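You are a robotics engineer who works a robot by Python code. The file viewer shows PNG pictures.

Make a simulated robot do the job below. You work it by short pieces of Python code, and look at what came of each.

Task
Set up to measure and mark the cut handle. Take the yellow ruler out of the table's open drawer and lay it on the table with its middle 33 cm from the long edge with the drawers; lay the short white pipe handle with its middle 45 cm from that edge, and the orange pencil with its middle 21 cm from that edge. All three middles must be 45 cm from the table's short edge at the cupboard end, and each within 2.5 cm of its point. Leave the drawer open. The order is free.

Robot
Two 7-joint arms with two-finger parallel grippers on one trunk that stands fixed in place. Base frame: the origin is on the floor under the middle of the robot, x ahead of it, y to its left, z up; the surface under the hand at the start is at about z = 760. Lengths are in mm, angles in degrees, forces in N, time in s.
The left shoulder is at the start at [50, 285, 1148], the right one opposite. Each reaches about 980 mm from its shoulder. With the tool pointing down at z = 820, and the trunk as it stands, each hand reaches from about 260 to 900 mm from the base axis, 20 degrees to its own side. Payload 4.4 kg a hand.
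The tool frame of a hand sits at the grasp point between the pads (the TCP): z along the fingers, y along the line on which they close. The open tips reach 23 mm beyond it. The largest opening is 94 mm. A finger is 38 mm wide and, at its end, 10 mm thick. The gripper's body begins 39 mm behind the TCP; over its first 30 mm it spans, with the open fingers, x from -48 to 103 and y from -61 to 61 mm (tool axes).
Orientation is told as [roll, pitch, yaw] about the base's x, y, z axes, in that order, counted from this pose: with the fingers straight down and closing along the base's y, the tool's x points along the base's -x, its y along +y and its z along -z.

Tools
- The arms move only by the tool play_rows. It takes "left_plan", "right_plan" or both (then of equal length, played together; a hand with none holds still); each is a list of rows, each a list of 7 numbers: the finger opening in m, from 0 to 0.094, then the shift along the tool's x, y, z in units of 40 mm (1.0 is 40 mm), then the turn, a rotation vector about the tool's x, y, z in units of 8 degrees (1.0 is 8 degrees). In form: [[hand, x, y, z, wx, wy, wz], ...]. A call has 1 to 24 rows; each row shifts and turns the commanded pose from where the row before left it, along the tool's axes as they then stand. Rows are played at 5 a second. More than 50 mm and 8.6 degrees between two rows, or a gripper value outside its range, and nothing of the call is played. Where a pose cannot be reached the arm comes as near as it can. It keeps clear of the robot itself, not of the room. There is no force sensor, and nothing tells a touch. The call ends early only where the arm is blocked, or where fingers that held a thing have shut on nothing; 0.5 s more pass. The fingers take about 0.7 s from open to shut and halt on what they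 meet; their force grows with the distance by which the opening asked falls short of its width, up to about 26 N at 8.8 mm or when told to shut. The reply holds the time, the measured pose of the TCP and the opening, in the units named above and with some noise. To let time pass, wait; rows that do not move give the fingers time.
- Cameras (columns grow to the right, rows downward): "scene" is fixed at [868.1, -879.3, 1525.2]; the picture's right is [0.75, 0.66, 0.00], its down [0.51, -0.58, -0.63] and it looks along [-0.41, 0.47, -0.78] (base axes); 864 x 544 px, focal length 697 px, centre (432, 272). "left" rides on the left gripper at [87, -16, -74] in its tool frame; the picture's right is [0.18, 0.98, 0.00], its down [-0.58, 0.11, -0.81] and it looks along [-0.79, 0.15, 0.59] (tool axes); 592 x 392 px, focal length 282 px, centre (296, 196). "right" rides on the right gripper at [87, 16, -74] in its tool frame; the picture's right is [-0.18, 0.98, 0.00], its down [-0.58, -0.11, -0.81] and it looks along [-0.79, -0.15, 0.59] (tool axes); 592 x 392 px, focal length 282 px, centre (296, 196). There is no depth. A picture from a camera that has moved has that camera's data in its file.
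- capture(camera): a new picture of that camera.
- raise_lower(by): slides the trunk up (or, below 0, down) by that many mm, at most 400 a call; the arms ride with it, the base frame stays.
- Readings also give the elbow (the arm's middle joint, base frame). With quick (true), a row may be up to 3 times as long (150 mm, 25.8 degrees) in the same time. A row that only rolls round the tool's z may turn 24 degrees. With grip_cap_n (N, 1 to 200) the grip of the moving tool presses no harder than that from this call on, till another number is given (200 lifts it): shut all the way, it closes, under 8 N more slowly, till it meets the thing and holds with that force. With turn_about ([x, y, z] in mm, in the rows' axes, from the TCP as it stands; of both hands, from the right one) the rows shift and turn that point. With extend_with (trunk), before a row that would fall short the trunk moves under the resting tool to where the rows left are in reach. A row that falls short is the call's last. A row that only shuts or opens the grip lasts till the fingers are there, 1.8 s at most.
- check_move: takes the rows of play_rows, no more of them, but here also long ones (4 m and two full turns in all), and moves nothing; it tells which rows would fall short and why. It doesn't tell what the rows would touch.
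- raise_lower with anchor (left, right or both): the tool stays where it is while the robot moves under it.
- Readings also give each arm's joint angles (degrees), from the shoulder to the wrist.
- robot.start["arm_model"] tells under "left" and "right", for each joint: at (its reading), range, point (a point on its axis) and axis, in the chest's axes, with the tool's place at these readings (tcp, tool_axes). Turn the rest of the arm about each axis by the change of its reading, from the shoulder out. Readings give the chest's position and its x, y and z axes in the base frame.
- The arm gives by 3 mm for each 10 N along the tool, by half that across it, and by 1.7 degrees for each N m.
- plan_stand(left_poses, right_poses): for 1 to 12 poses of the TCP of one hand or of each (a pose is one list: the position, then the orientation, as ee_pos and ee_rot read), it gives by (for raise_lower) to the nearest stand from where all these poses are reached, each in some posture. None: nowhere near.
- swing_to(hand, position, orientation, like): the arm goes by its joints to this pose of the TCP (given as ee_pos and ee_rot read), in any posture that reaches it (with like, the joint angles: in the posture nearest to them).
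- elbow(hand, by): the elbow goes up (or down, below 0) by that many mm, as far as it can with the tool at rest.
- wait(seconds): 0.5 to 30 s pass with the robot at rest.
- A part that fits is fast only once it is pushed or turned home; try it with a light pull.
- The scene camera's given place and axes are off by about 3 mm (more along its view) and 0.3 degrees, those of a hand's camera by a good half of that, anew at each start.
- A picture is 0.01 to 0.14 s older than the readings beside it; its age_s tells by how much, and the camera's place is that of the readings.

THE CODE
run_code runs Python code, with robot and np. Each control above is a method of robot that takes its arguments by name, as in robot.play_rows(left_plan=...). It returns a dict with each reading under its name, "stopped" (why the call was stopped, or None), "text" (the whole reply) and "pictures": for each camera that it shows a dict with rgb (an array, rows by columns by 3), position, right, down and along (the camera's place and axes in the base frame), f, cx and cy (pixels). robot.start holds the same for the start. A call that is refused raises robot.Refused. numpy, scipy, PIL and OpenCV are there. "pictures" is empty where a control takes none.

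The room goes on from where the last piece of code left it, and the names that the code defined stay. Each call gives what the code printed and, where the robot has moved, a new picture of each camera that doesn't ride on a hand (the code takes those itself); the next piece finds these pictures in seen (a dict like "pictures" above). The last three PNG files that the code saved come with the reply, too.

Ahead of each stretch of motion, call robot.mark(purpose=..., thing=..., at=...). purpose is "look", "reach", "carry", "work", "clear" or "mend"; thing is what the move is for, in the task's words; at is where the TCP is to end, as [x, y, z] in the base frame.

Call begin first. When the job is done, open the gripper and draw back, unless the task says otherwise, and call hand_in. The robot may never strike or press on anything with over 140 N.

Request:
begin()

```text
The code runs in /workdir/runs/start0.
clock: 0.0
left_ee_pos: [579.2, -108.4, 1079.4]
left_ee_rot: [0.0, 0.0, 0.1]
left_grip_width: 93.8
left_joint angles: [92.1, 0.7, -79.5, 77.2, -90.3, 100.7, -103.3]
left_elbow: [469.4, 270.0, 1167.6]
right_ee_pos: [352.5, -370.5, 1031.9]
right_ee_rot: [0.0, -0.1, -0.1]
right_grip_width: 94.0
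right_joint angles: [37.4, 72.8, -23.2, 140.2, -87.0, 110.3, -120.4]
right_elbow: [142.1, -684.6, 1055.0]
trunk travel left (down, up): [-227.0, 336.0]
chest position: [0.6, 0.5, 1148.8]
chest axes: [[1.0, -0.0004, 0.0], [0.0004, 1.0, 0.0], [0.0, 0.0, 1.0]]
at 0 s; pictures: scene
```

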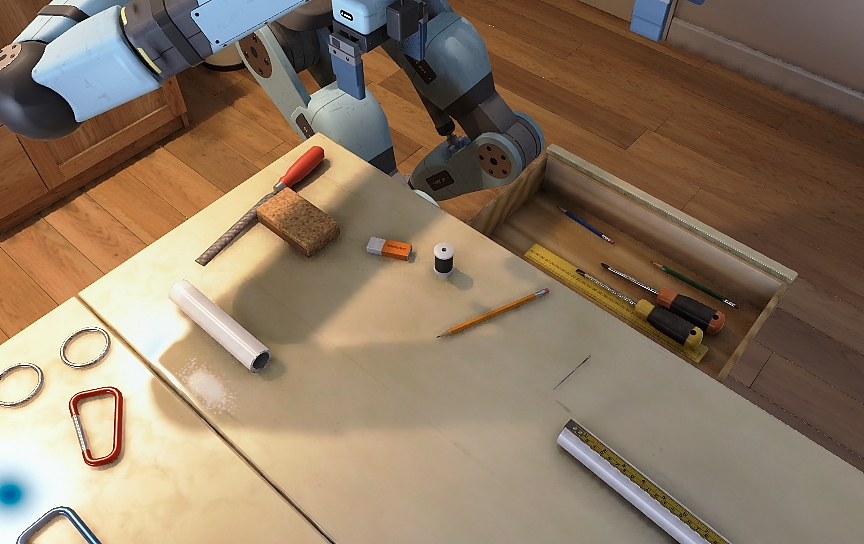

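```python
from PIL import Image
import cv2
print({k:(v if k not in('pictures','text') else None) for k,v in robot.start.items()})
def save(p,name,scale=1):
    im=Image.fromarray(p['rgb'])
    if scale!=1: im=im.resize((int(im.width*scale),int(im.height*scale)),Image.LANCZOS)
    im.save(name)
S0=robot.capture(camera='scene')['pictures']['scene']
L0=robot.capture(camera='left')['pictures']['left']
R0=robot.capture(camera='right')['pictures']['right']
for p in (S0,L0,R0): print({k:v for k,v in p.items() if k!='rgb'})
save(S0,'s0.png',2);save(L0,'l0.png',2);save(R0,'r0.png',2)
```

```text
{'stopped': None, 'text': None, 'clock': 0.0, 'left_ee_pos': [579.2, -108.4, 1079.4], 'left_ee_rot': [0.0, 0.0, 0.1], 'left_grip_width': 93.8, 'left_joint angles': [92.1, 0.7, -79.5, 77.2, -90.3, 100.7, -103.3], 'left_elbow': [469.4, 270.0, 1167.6], 'right_ee_pos': [352.5, -370.5, 1031.9], 'right_ee_rot': [0.0, -0.1, -0.1], 'right_grip_width': 94.0, 'right_joint angles': [37.4, 72.8, -23.2, 140.2, -87.0, 110.3, -120.4], 'right_elbow': [142.1, -684.6, 1055.0], 'trunk travel left (down, up)': [-227.0, 336.0], 'chest position': [0.6, 0.5, 1148.8], 'chest axes': [[1.0, -0.0004, 0.0], [0.0004, 1.0, 0.0], [0.0, 0.0, 1.0]], 'pictures': None, 'arm_model': {'left': {'at': [92.1, 0.68, -79.51, 77.17, -90.28, 100.71, -103.35], 'range': [[-66.0, 170.0], [-23.0, 147.0], [-147.0, 147.0], [2.0, 144.0], [-164.0, 164.0], [-115.0, 115.0], [-172.0, 172.0]], 'point': [[50.0, 209.4, 0.0], [50.0, 285.0, 0.0], [175.9, 286.5, 4.6], [469.8, 270.3, 19.0], [518.3, 152.5, 42.7], [579.9, -107.5, 93.3], [579.9, -107.5, 38.3]], 'axis': [[0.0, -1.0, 0.0], [-0.0366, 0.0, 0.9993], [-0.9993, -0.0119, -0.0366], [0.0381, -0.182, -0.9826], [-0.2267, 0.9561, -0.1859], [0.973, 0.2307, 0.0], [0.0, 0.0, 1.0]], 'slides': [False,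 False, False, False, False, False, False], 'tcp': [579.9, -107.5, -68.7], 'tool_axes': [[-1.0, 0.0001, 0.0], [0.0001, 1.0, 0.0], [0.0, 0.0, -1.0]]}, 'right': {'at': [37.41, 72.8, -23.23, 140.21, -87.03, 110.28, -120.42], 'range': [[-66.0, 170.0], [-23.0, 147.0], [-147.0, 147.0], [2.0, 144.0], [-164.0, 164.0], [-115.0, 115.0], [-172.0, 172.0]], 'point': [[50.0, -209.4, 0.0], [50.0, -285.0, 0.0], [72.6, -405.4, -29.6], [144.7, -683.9, -93.5], [222.6, -590.8, -48.2], [351.9, -370.8, 46.0], [351.9, -370.9, -9.0]], 'axis': [[0.0, -1.0, 0.0], [-0.7943, 0.0, -0.6075], [0.1797, -0.9553, -0.2349], [-0.22, -0.2718, 0.9369], [0.4756, 0.8087, 0.3462], [-0.862, 0.5069, 0.0], [-0.0002, -0.0004, -1.0]], 'slides': [False, False, False, False, False, False, False], 'tcp': [351.9, -370.9, -116.0], 'tool_axes': [[-1.0, 0.0008, 0.0002], [0.0008, 1.0, -0.0004], [-0.0002, -0.0004, -1.0]]}}}
{'position': array([ 868.1, -879.3, 1525.2]), 'right': array([0.752 , 0.6591, 0.    ]), 'down': array([ 0.5125, -0.5848, -0.6288]), 'along': array([-0.4145,  0.4728, -0.7776]), 'f': 696.8, 'cx': 432.0, 'cy': 272.0, 'age_s': 0.033}
{'position': array([ 493.1, -124. , 1152.6]), 'right': array([-0.1838,  0.983 ,  0.0017]), 'down': array([0.5822, 0.1075, 0.8059]), 'along': array([ 0.792 ,  0.1491, -0.592 ]), 'f': 281.8, 'cx': 296.0, 'cy': 196.0, 'age_s': 0.032}
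{'position': array([ 265.3, -355.4, 1106.7]), 'right': array([ 1.864e-01,  9.825e-01, -2.000e-04]), 'down': array([ 0.5822, -0.1104,  0.8055]), 'along': array([ 0.7913, -0.1503, -0.5926]), 'f': 281.8, 'cx': 296.0, 'cy': 196.0, 'age_s': 0.035}
at 0 s; pictures: s0.png, l0.png, r0.png
```

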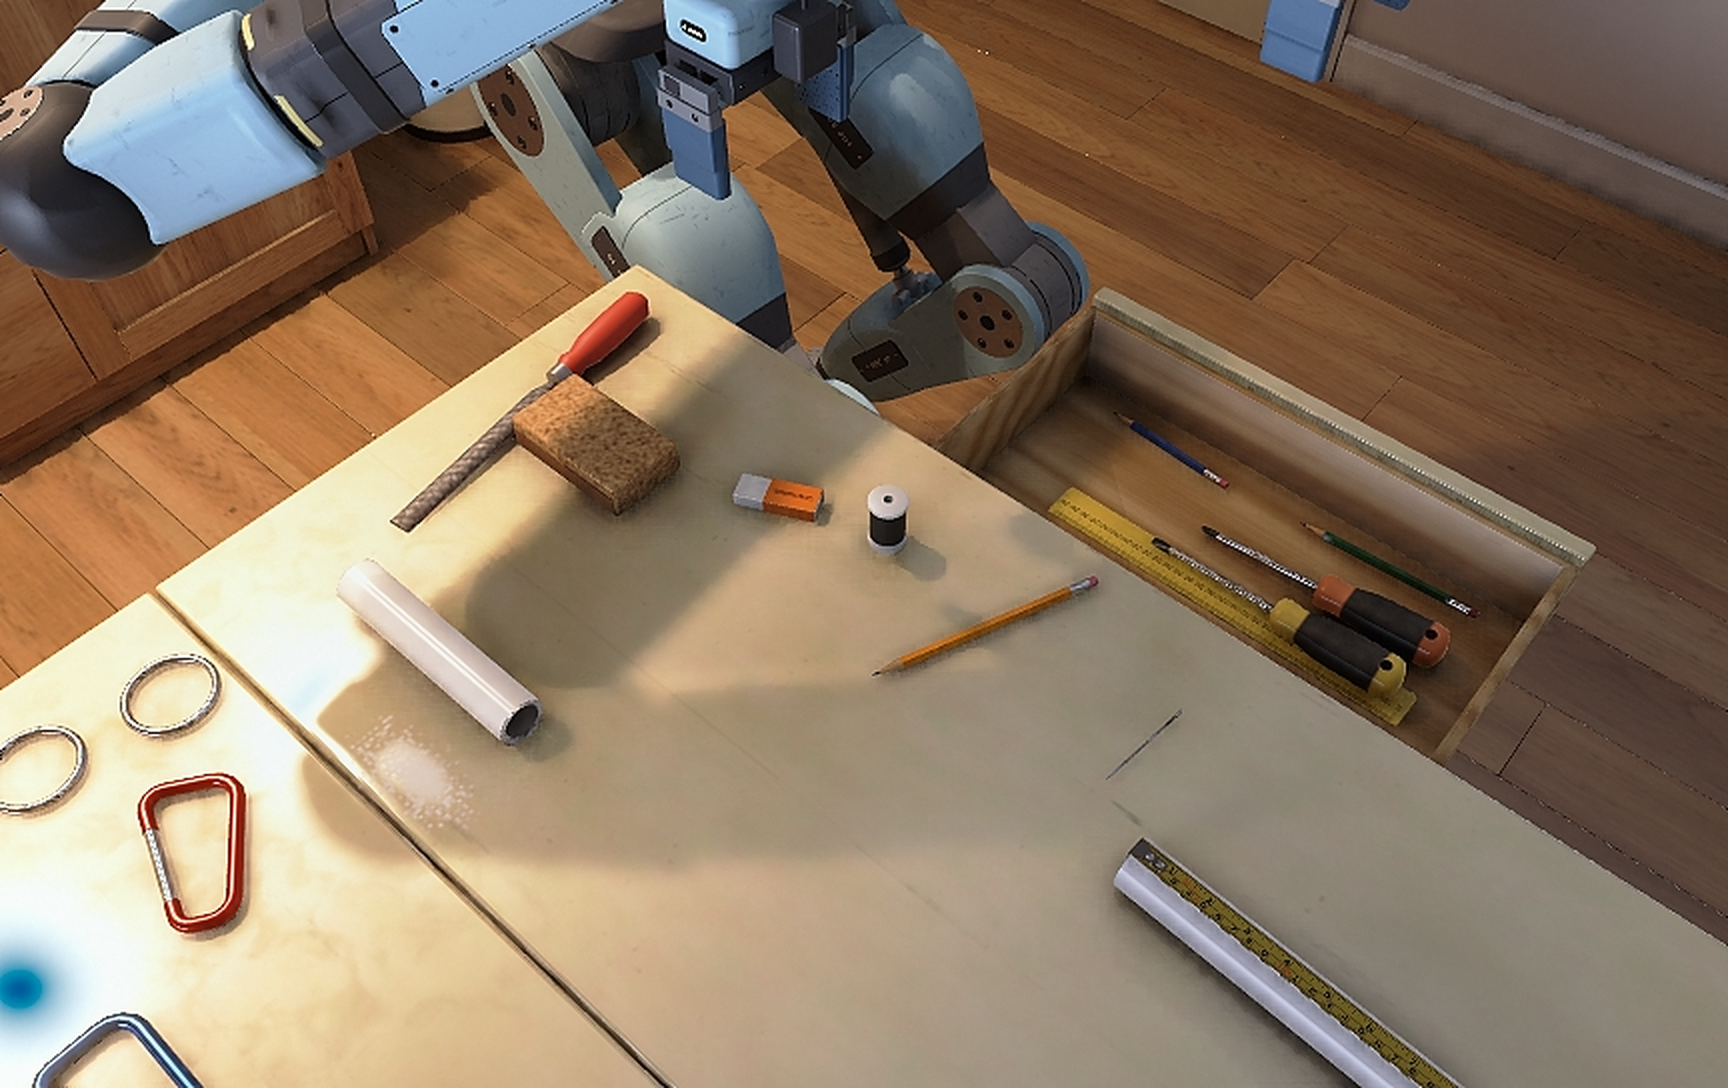

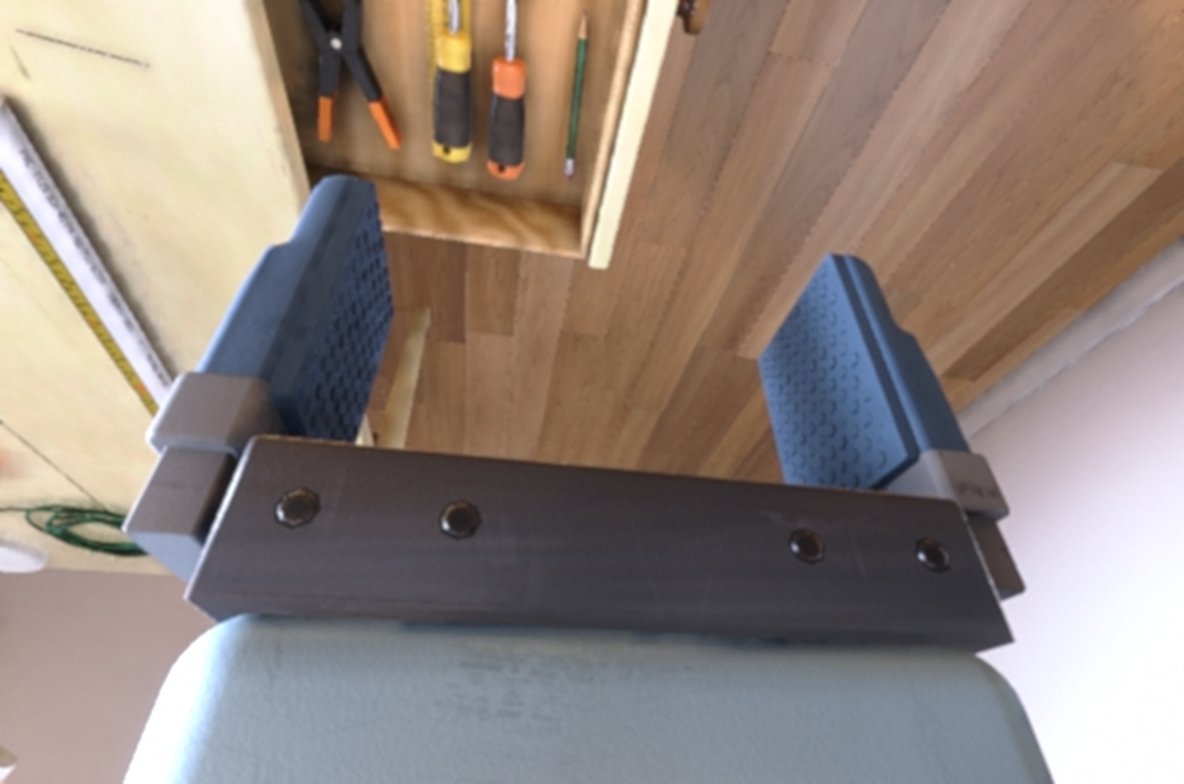

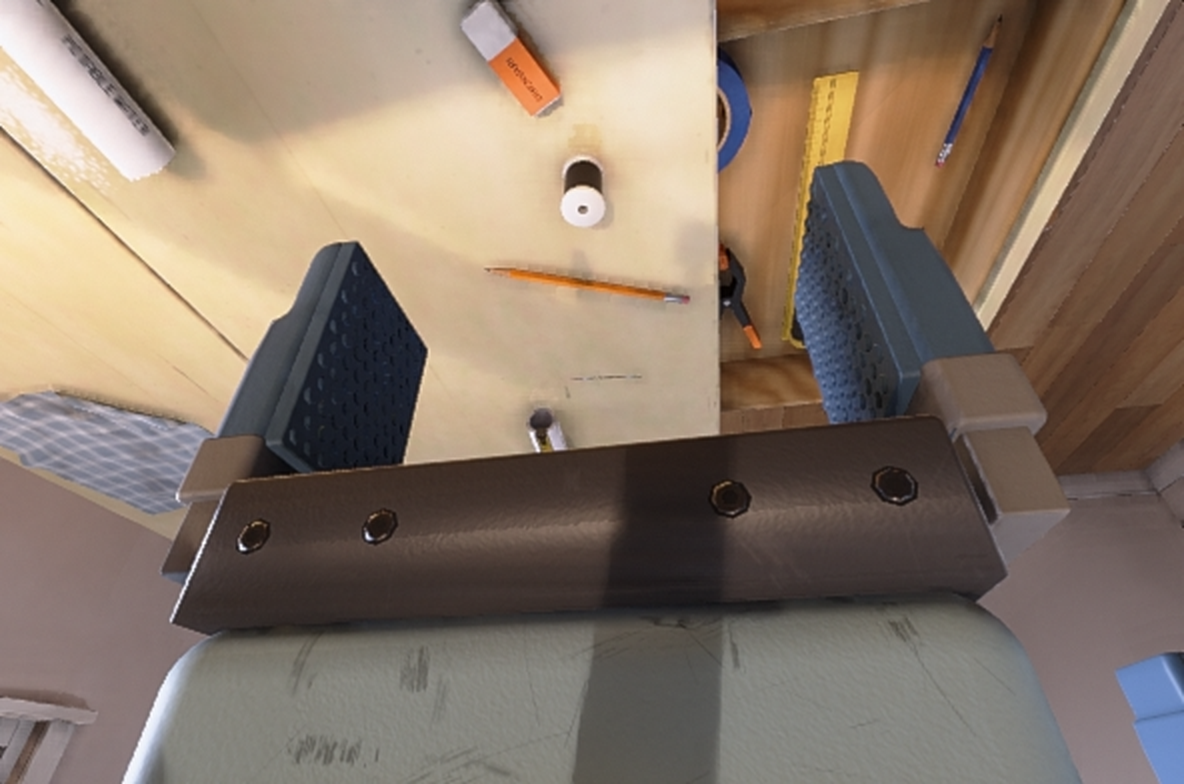

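```python
def ray(p,u,v):
    d=np.array(p['along'])+np.array(p['right'])*(u-p['cx'])/p['f']+np.array(p['down'])*(v-p['cy'])/p['f']
    return np.array(p['position'],float),d/np.linalg.norm(d)
def hit(p,u,v,z):
    o,d=ray(p,u,v); return o+d*(z-o[2])/d[2]
def proj(p,X):
    r=np.array(X,float)-p['position']; a=r@p['along']
    return np.array([p['cx']+p['f']*(r@p['right'])/a,p['cy']+p['f']*(r@p['down'])/a])
def tri(obs):
    A=np.zeros((3,3));b=np.zeros(3);rs=[]
    for p,u,v in obs:
        o,d=ray(p,u,v);M=np.eye(3)-np.outer(d,d);A+=M;b+=M@o;rs.append((o,M))
    X=np.linalg.solve(A,b)
    return X.round(1),[round(float(np.linalg.norm(M@(X-o))),1) for o,M in rs]
from PIL import ImageDraw
def crop(p,box,name,s=6,grid=20,pts=None):
    im=Image.fromarray(p['rgb']).crop(box); im=im.resize((im.width*s,im.height*s),Image.BICUBIC)
    d=ImageDraw.Draw(im)
    if grid:
        for u in range((box[0]//grid+1)*grid,box[2],grid):
            d.line([((u-box[0])*s,0),((u-box[0])*s,10)],fill=(0,255,255)); d.text(((u-box[0])*s+2,10),str(u),fill=(0,255,255))
        for v in range((box[1]//grid+1)*grid,box[3],grid):
            d.line([(0,(v-box[1])*s),(10,(v-box[1])*s)],fill=(0,255,255)); d.text((12,(v-box[1])*s-4),str(v),fill=(0,255,255))
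    if pts is not None:
        for X in pts:
            u,v=proj(p,X); x=(u-box[0])*s;y=(v-box[1])*s
            d.ellipse([x-3,y-3,x+3,y+3],outline=(255,0,255))
    im.save(name)
np.set_printoptions(suppress=True,precision=1,linewidth=150)
crop(S0,(500,190,760,390),'a.png',6)
crop(S0,(340,200,620,410),'b.png',5)
crop(R0,(210,0,520,240),'c.png',5)
```

```text
at 0 s; pictures: a.png, b.png, c.png
```

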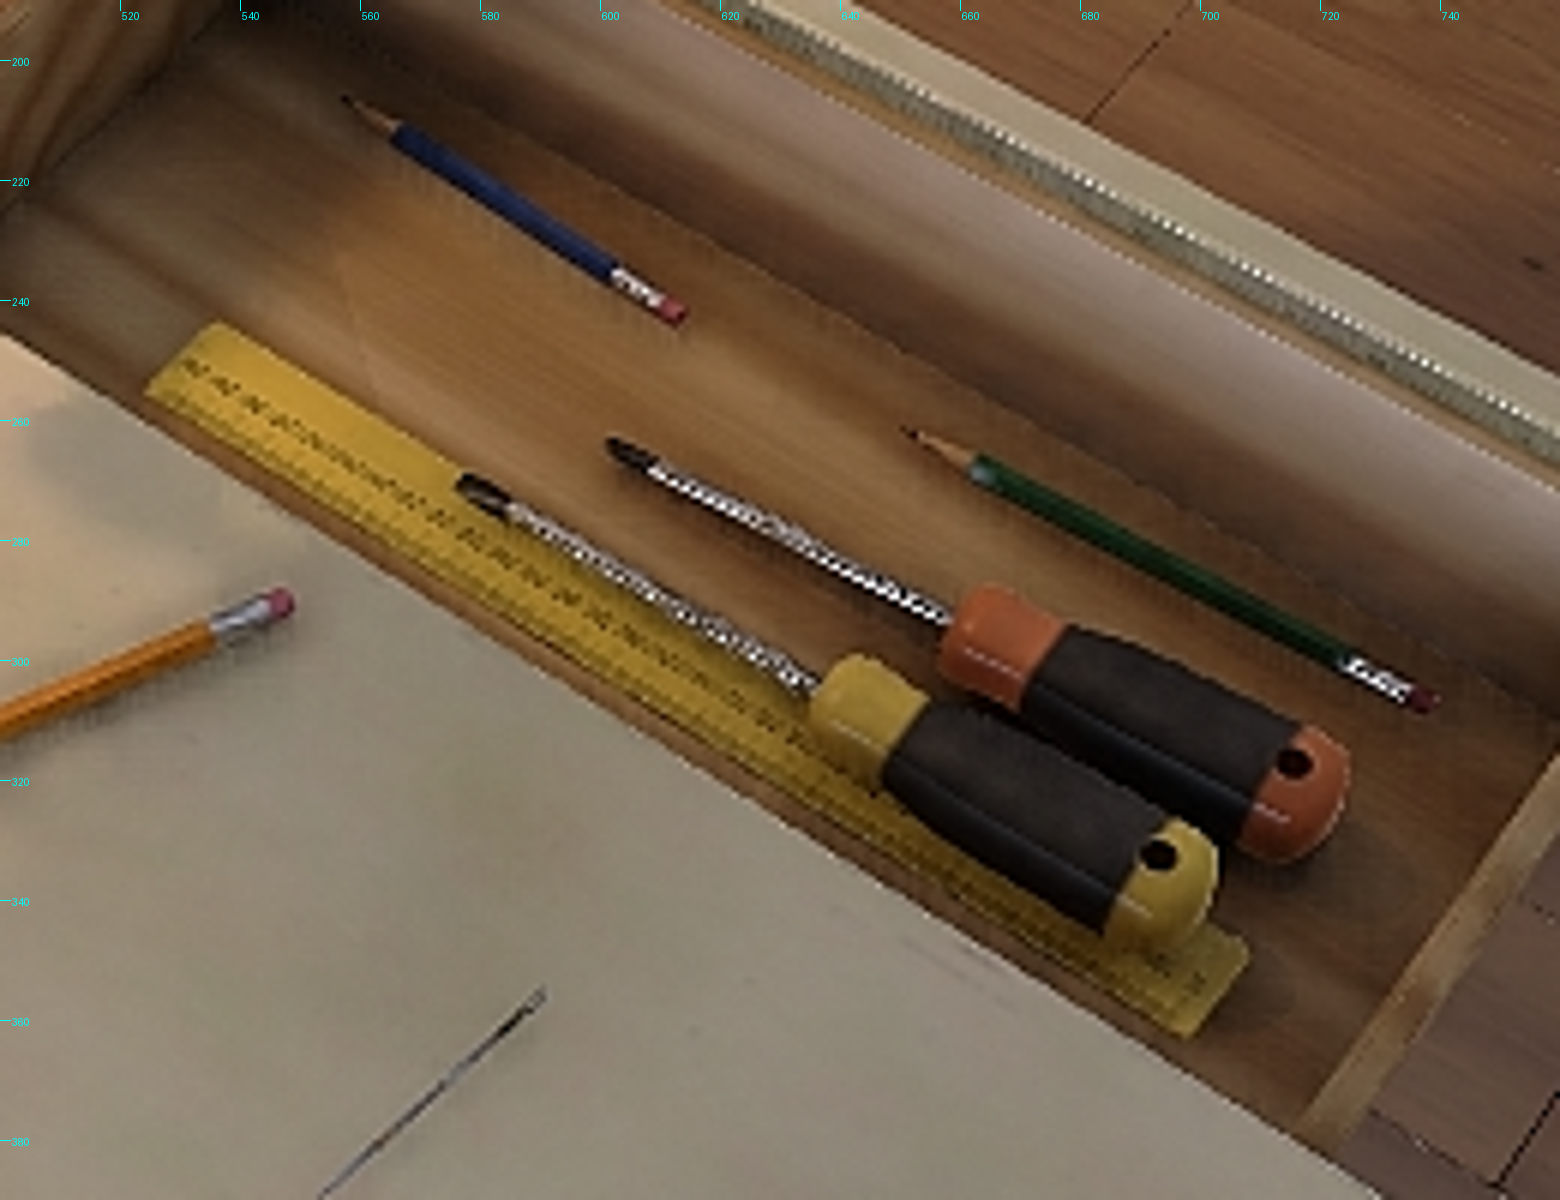

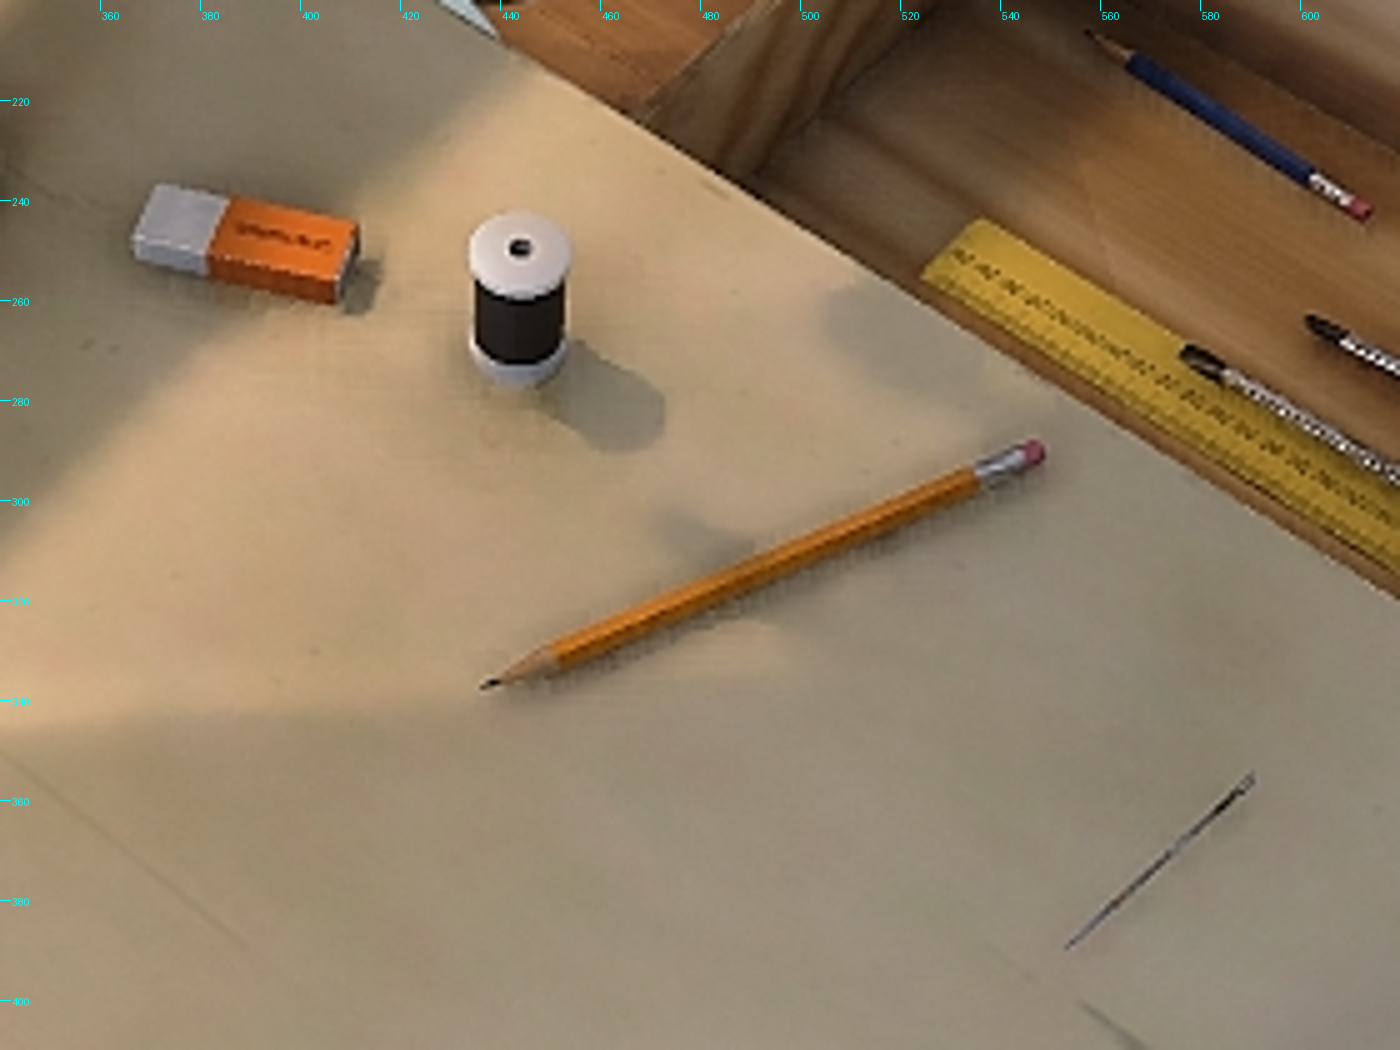

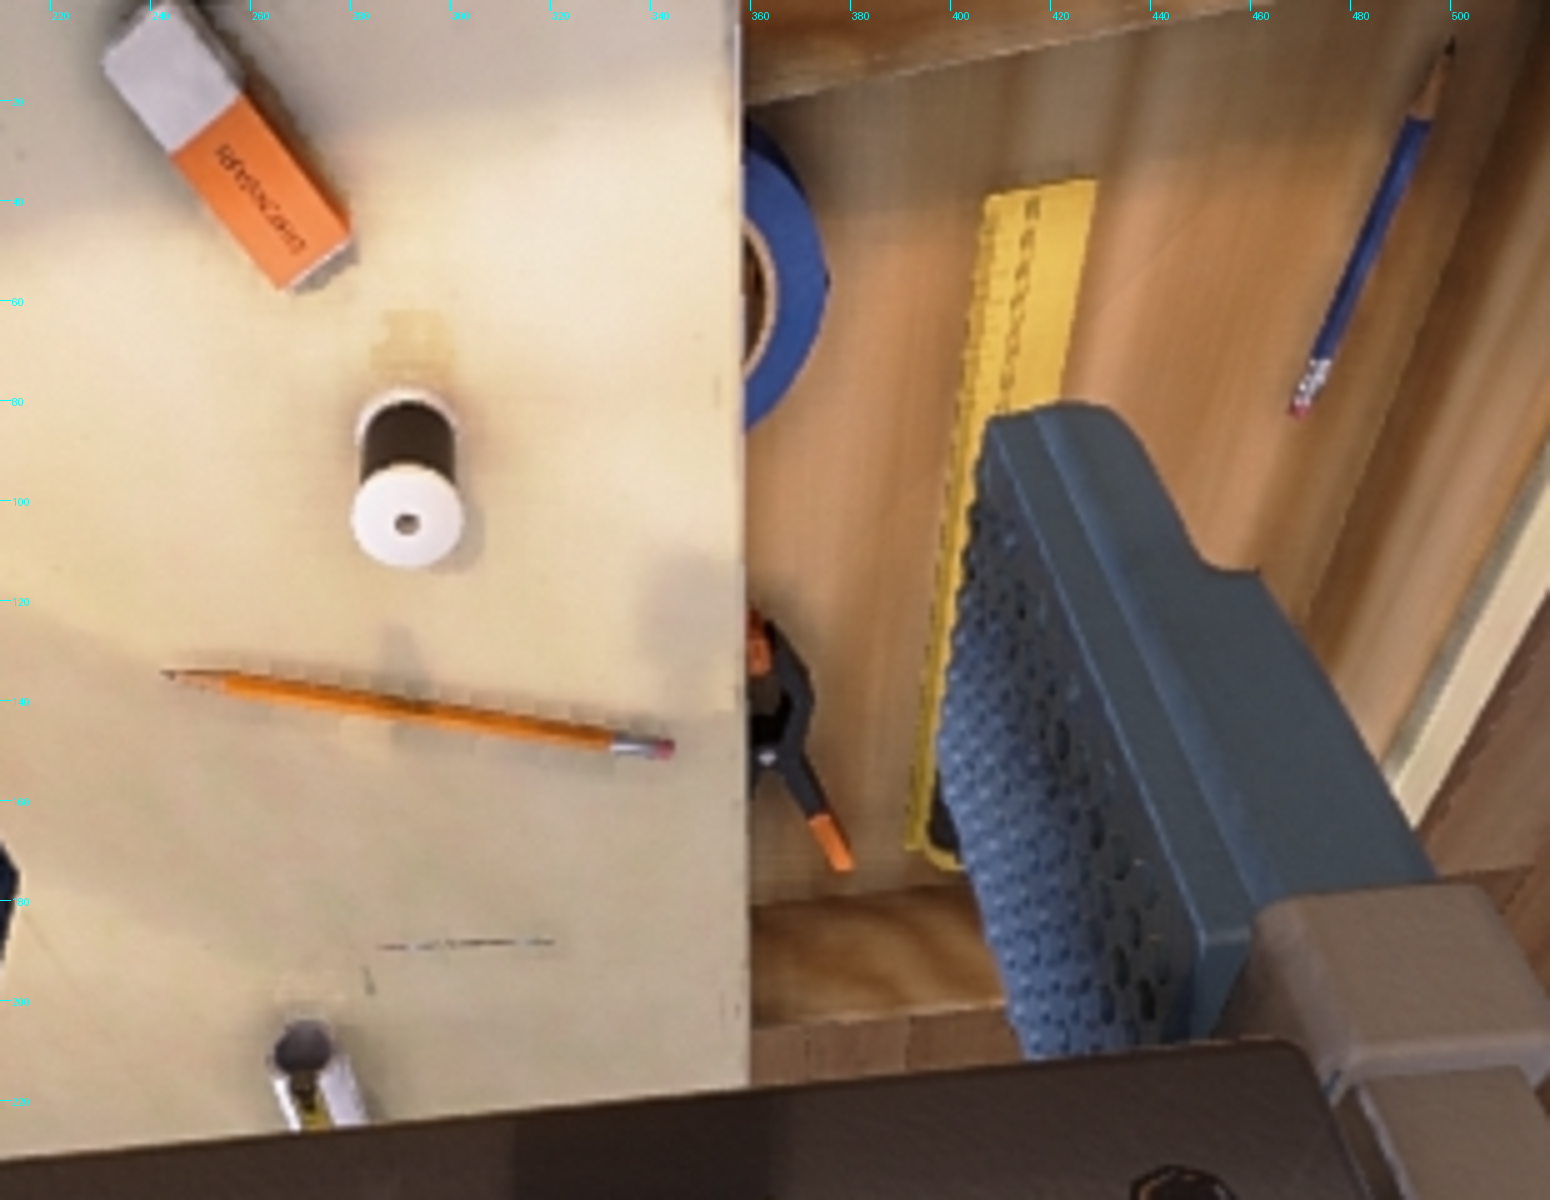

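```python
def A(x,y): return (S0,500+x/6,190+y/6)
def B(x,y): return (S0,340+x/5,200+y/5)
def C(x,y): return (R0,210+x/5,y/5)
print('pencil tip',tri([B(481,688),C(163,674)]))
print('pencil end',tri([B(1043,450),C(675,749)]))
print('spool top',tri([B(520,248),C(406,523)]))
print('needle tip',tri([B(1066,948),C(378,947),(L0,8.5,15.5)]))
print('needle eye',tri([B(1254,775),C(555,942),(L0,75,33)]))
print('ruler c1',tri([A(144,392),C(987,197)]))
print('ruler c2',tri([A(216,321),C(1097,180)]))
print('ruler c3',tri([A(1188,1039),C(906,849)]))
print('blue tip',tri([A(343,97),C(1452,40)]))
print('blue end',tri([A(684,317),C(1296,415)]))
crop(L0,(130,0,380,150),'a.png',6)
crop(S0,(60,120,360,400),'b.png',5)
crop(S0,(440,120,820,400),'c.png',4)
```

```text
pencil tip (array([ 541.8, -495.3,  767.5]), [2.4, 2.4])
pencil end (array([ 605.5, -337.5,  768.1]), [0.1, 0.1])
spool top (array([ 473.3, -402.3,  808.9]), [1.4, 1.4])
needle tip (array([ 702.4, -455.7,  760.2]), [5.0, 4.0, 7.4])
needle eye (array([ 710.1, -383.5,  761.4]), [5.0, 5.7, 8.1])
ruler c1 (array([ 497. , -227.8,  660.6]), [0.8, 0.8])
ruler c2 (array([ 497.3, -196.1,  662.5]), [0.4, 0.4])
ruler c3 (array([ 806.8, -225. ,  655.5]), [0.8, 0.8])
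blue tip (array([ 475.7, -106.4,  665.6]), [0.7, 0.7])
blue end (array([ 592.8, -112.1,  662.1]), [1.5, 1.5])
at 0 s; pictures: a.png, b.png, c.png
```

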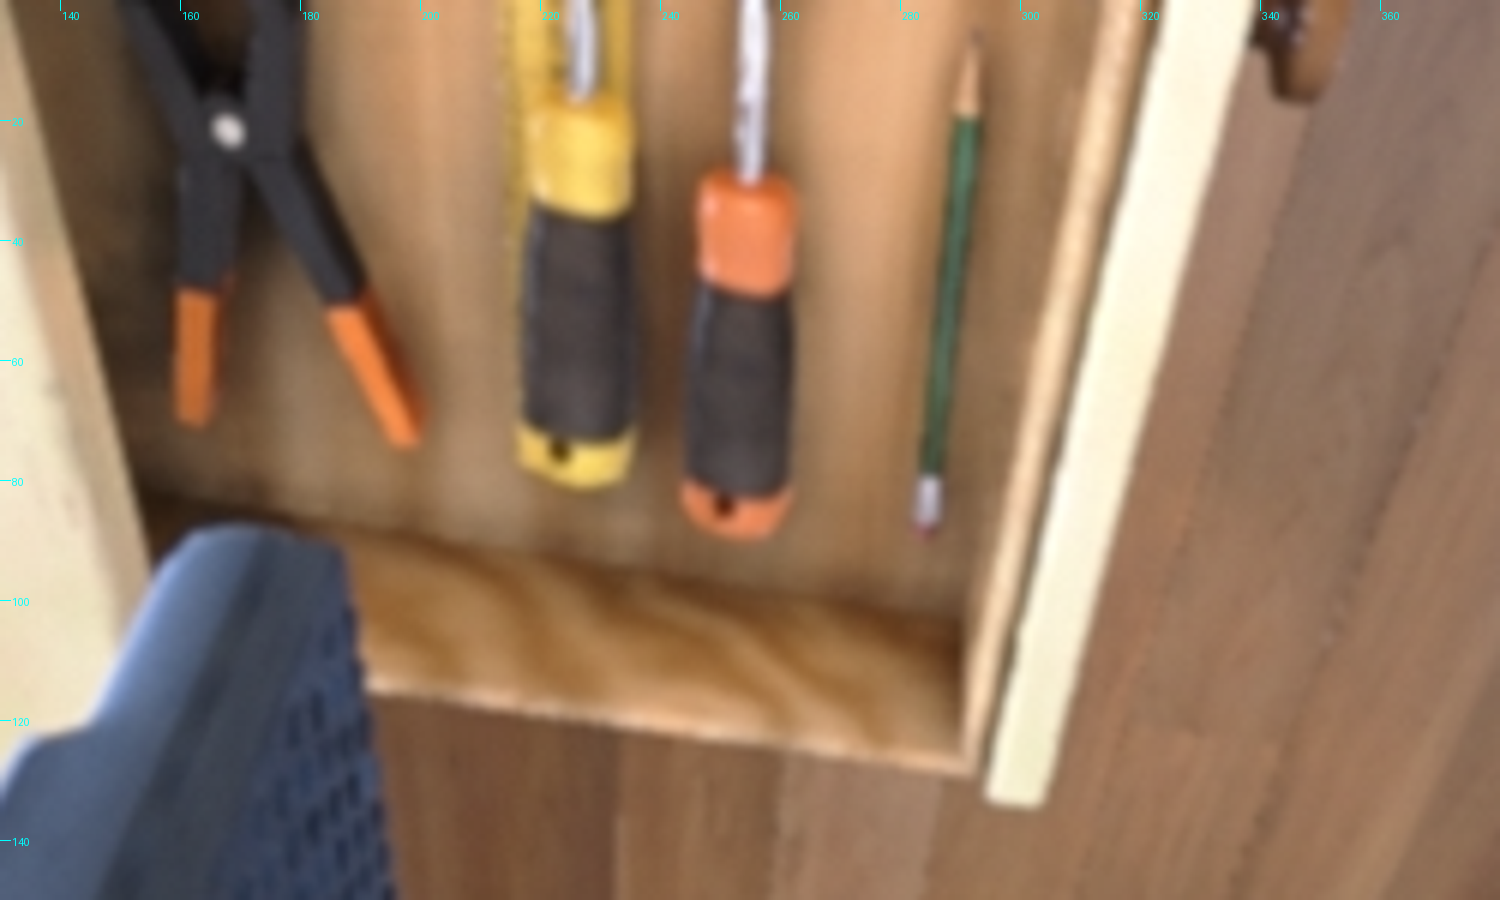

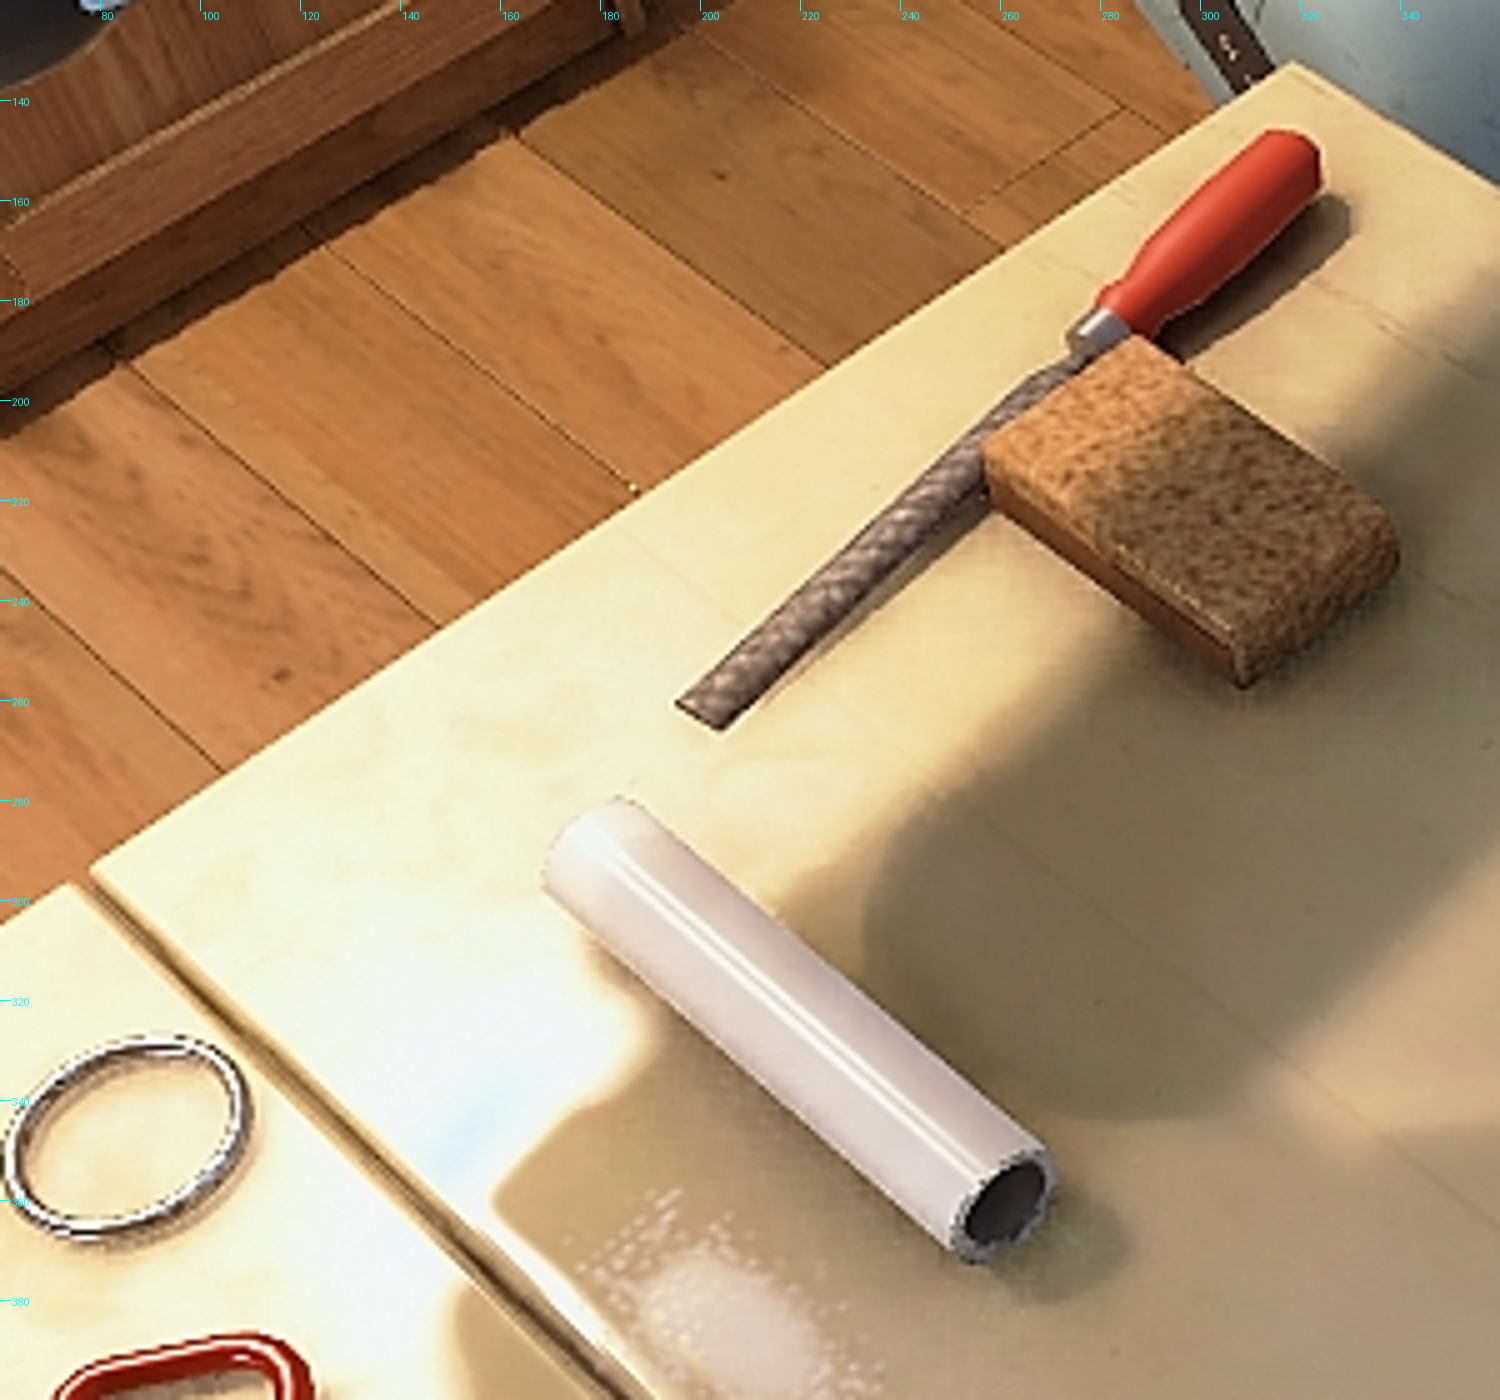

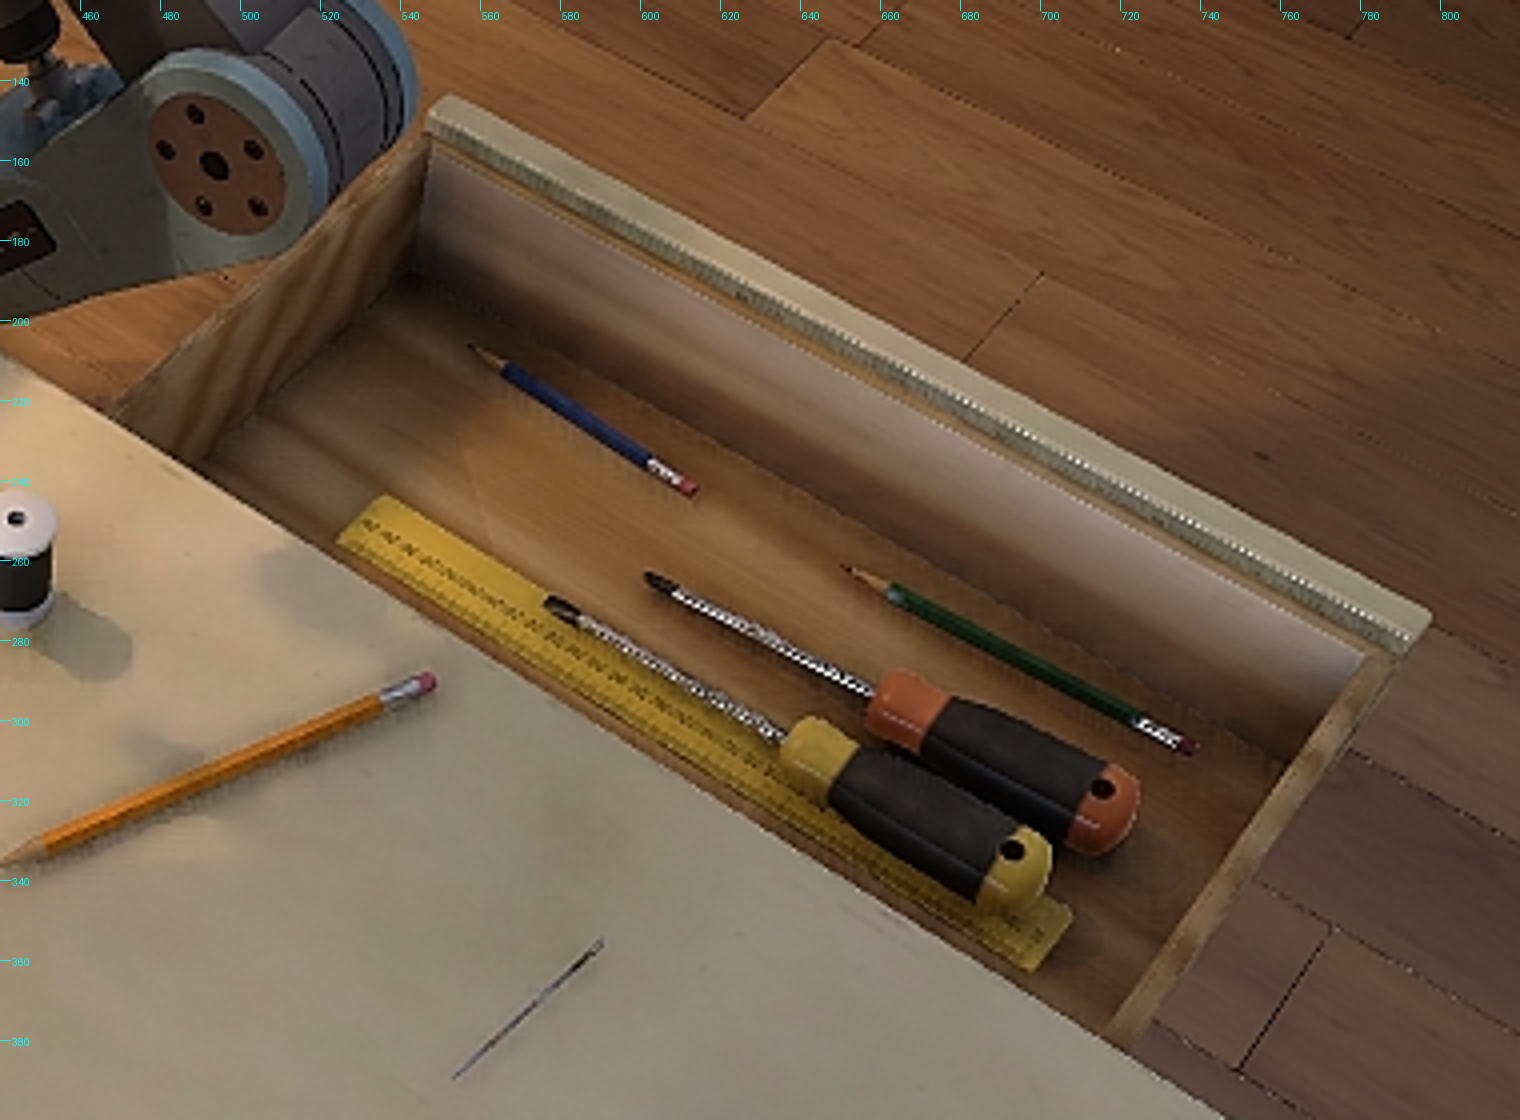

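```python
def D(x,y): return (L0,130+x/6,y/6)
def E(x,y): return (S0,60+x/5,120+y/5)
def F(x,y): return (S0,440+x/4,120+y/4)
print('yellow hole',tri([A(1158,855),D(560,451)]))
print('orange hole',tri([A(1294,763),D(724,504)]))
print('green tip',tri([A(903,430),D(975,35)]))
print('green end',tri([A(1436,704),D(926,535)]))
print('front corner outer',tri([F(1434,614),D(1042,806)]))
print('front corner inner',tri([F(1416,640),D(986,800)]))
print('clamp tip',tri([C(845,868),D(405,445)]))
for z in (760,763):
    print(z,'corner',hit(*E(1293,61),z),'short',hit(*E(91,869),z),hit(*E(0,924),z),'long',hit(*F(0,355),z),hit(*F(1228,1120),z),hit(S0,863,471,z))
    print('R edge',hit(*C(742,110),z),hit(*C(750,1080),z))
    print('L edge',hit(*D(0,0),z),hit(*D(20,0),z),hit(*D(150,555),z))
print('pipe',hit(*E(1003,1203),776),hit(*E(592,848),776))
print('long pipe',hit(S0,566,432,776),hit(S0,700,543,776))
print('drawer floor corners',hit(*F(412,275),657),hit(*F(205,462),657),hit(*F(1292,758),657),hit(*D(960,620),657),hit(*D(300,520),657))
print('drawer top',hit(*F(432,152),730),hit(*F(1368,655),730),hit(*F(1105,1032),730),hit(*F(448,93),738))
def ortho(p,z,x0,x1,y0,y1,s=1.5):
    xs=np.arange(x0,x1,1/s);ys=np.arange(y1,y0,-1/s)
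    X,Y=np.meshgrid(xs,ys);P=np.stack([X,Y,np.full_like(X,z)],-1)-p['position']
    a=P@p['along'];u=p['cx']+p['f']*(P@p['right'])/a-0.5;v=p['cy']+p['f']*(P@p['down'])/a-0.5
    u[a<=0]=-10
    im=Image.fromarray(cv2.remap(p['rgb'],u.astype('f4'),v.astype('f4'),cv2.INTER_CUBIC))
    d=ImageDraw.Draw(im,'RGBA'); g=50 if s<3 else 20
    for x in range(int(np.ceil(x0/g))*g,int(x1),g):
        d.line([((x-x0)*s,0),((x-x0)*s,im.height)],fill=(0,255,255,60));d.text(((x-x0)*s+2,2),str(x),fill=(0,255,255))
    for y in range(int(np.ceil(y0/g))*g,int(y1),g):
        d.line([(0,(y1-y)*s),(im.width,(y1-y)*s)],fill=(0,255,255,60));d.text((2,(y1-y)*s+2),str(y),fill=(0,255,255))
    return im
ortho(S0,761,150,1100,-950,-50,1.4).save('a.png')
ortho(S0,659,380,900,-330,-30,3).save('b.png')
```

```text
yellow hole (array([ 782.1, -201.1,  686.1]), [4.4, 4.4])
orange hole (array([ 793.2, -152.5,  683.3]), [3.5, 3.5])
green tip (array([662.2, -99.3, 659.7]), [5.7, 5.7])
green end (array([809.3, -88.8, 657. ]), [3.5, 3.5])
front corner outer (array([851.4, -42.5, 731.7]), [2.8, 2.8])
front corner inner (array([851.3, -60.7, 733.3]), [2.4, 2.4])
clamp tip (array([ 814.5, -252.8,  654.4]), [1.5, 1.5])
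760 corner [ 116.7 -312.1  760. ] short [ 119.2 -764.3  760. ] [ 117.5 -790.8  760. ] long [ 387.7 -312.8  760. ] [ 884.9 -311.   760. ] [1025.6 -308.9  760. ]
R edge [ 415.8 -312.3  760. ] [ 831.8 -313.3  760. ]
L edge [ 661.7 -295.8  760. ] [ 660.9 -291.8  760. ] [ 789.1 -292.8  760. ]
763 corner [ 119.6 -314.3  763. ] short [ 122.1 -764.7  763. ] [ 120.4 -791.1  763. ] long [ 389.5 -315.   763. ] [ 884.8 -313.2  763. ] [1025.  -311.2  763. ]
R edge [ 414.5 -312.7  763. ] [ 826.9 -313.7  763. ]
L edge [ 660.4 -294.5  763. ] [ 659.7 -290.5  763. ] [ 786.8 -291.5  763. ]
pipe [ 401.3 -672.8  776. ] [ 230.5 -673.3  776. ]
long pipe [ 744.4 -501.2  776. ] [ 922.4 -513.7  776. ]
drawer floor corners [428.2 -78.8 657. ] [ 428.1 -227.   657. ] [836.3 -72.1 657. ] [842.6 -70.3 657. ] [ 844.4 -286.7  657. ]
drawer top [428.3 -80.  730. ] [839.7 -78.2 730. ] [ 841.  -284.9  730. ] [416.2 -52.9 738. ]
at 0 s; pictures: a.png, b.png
```

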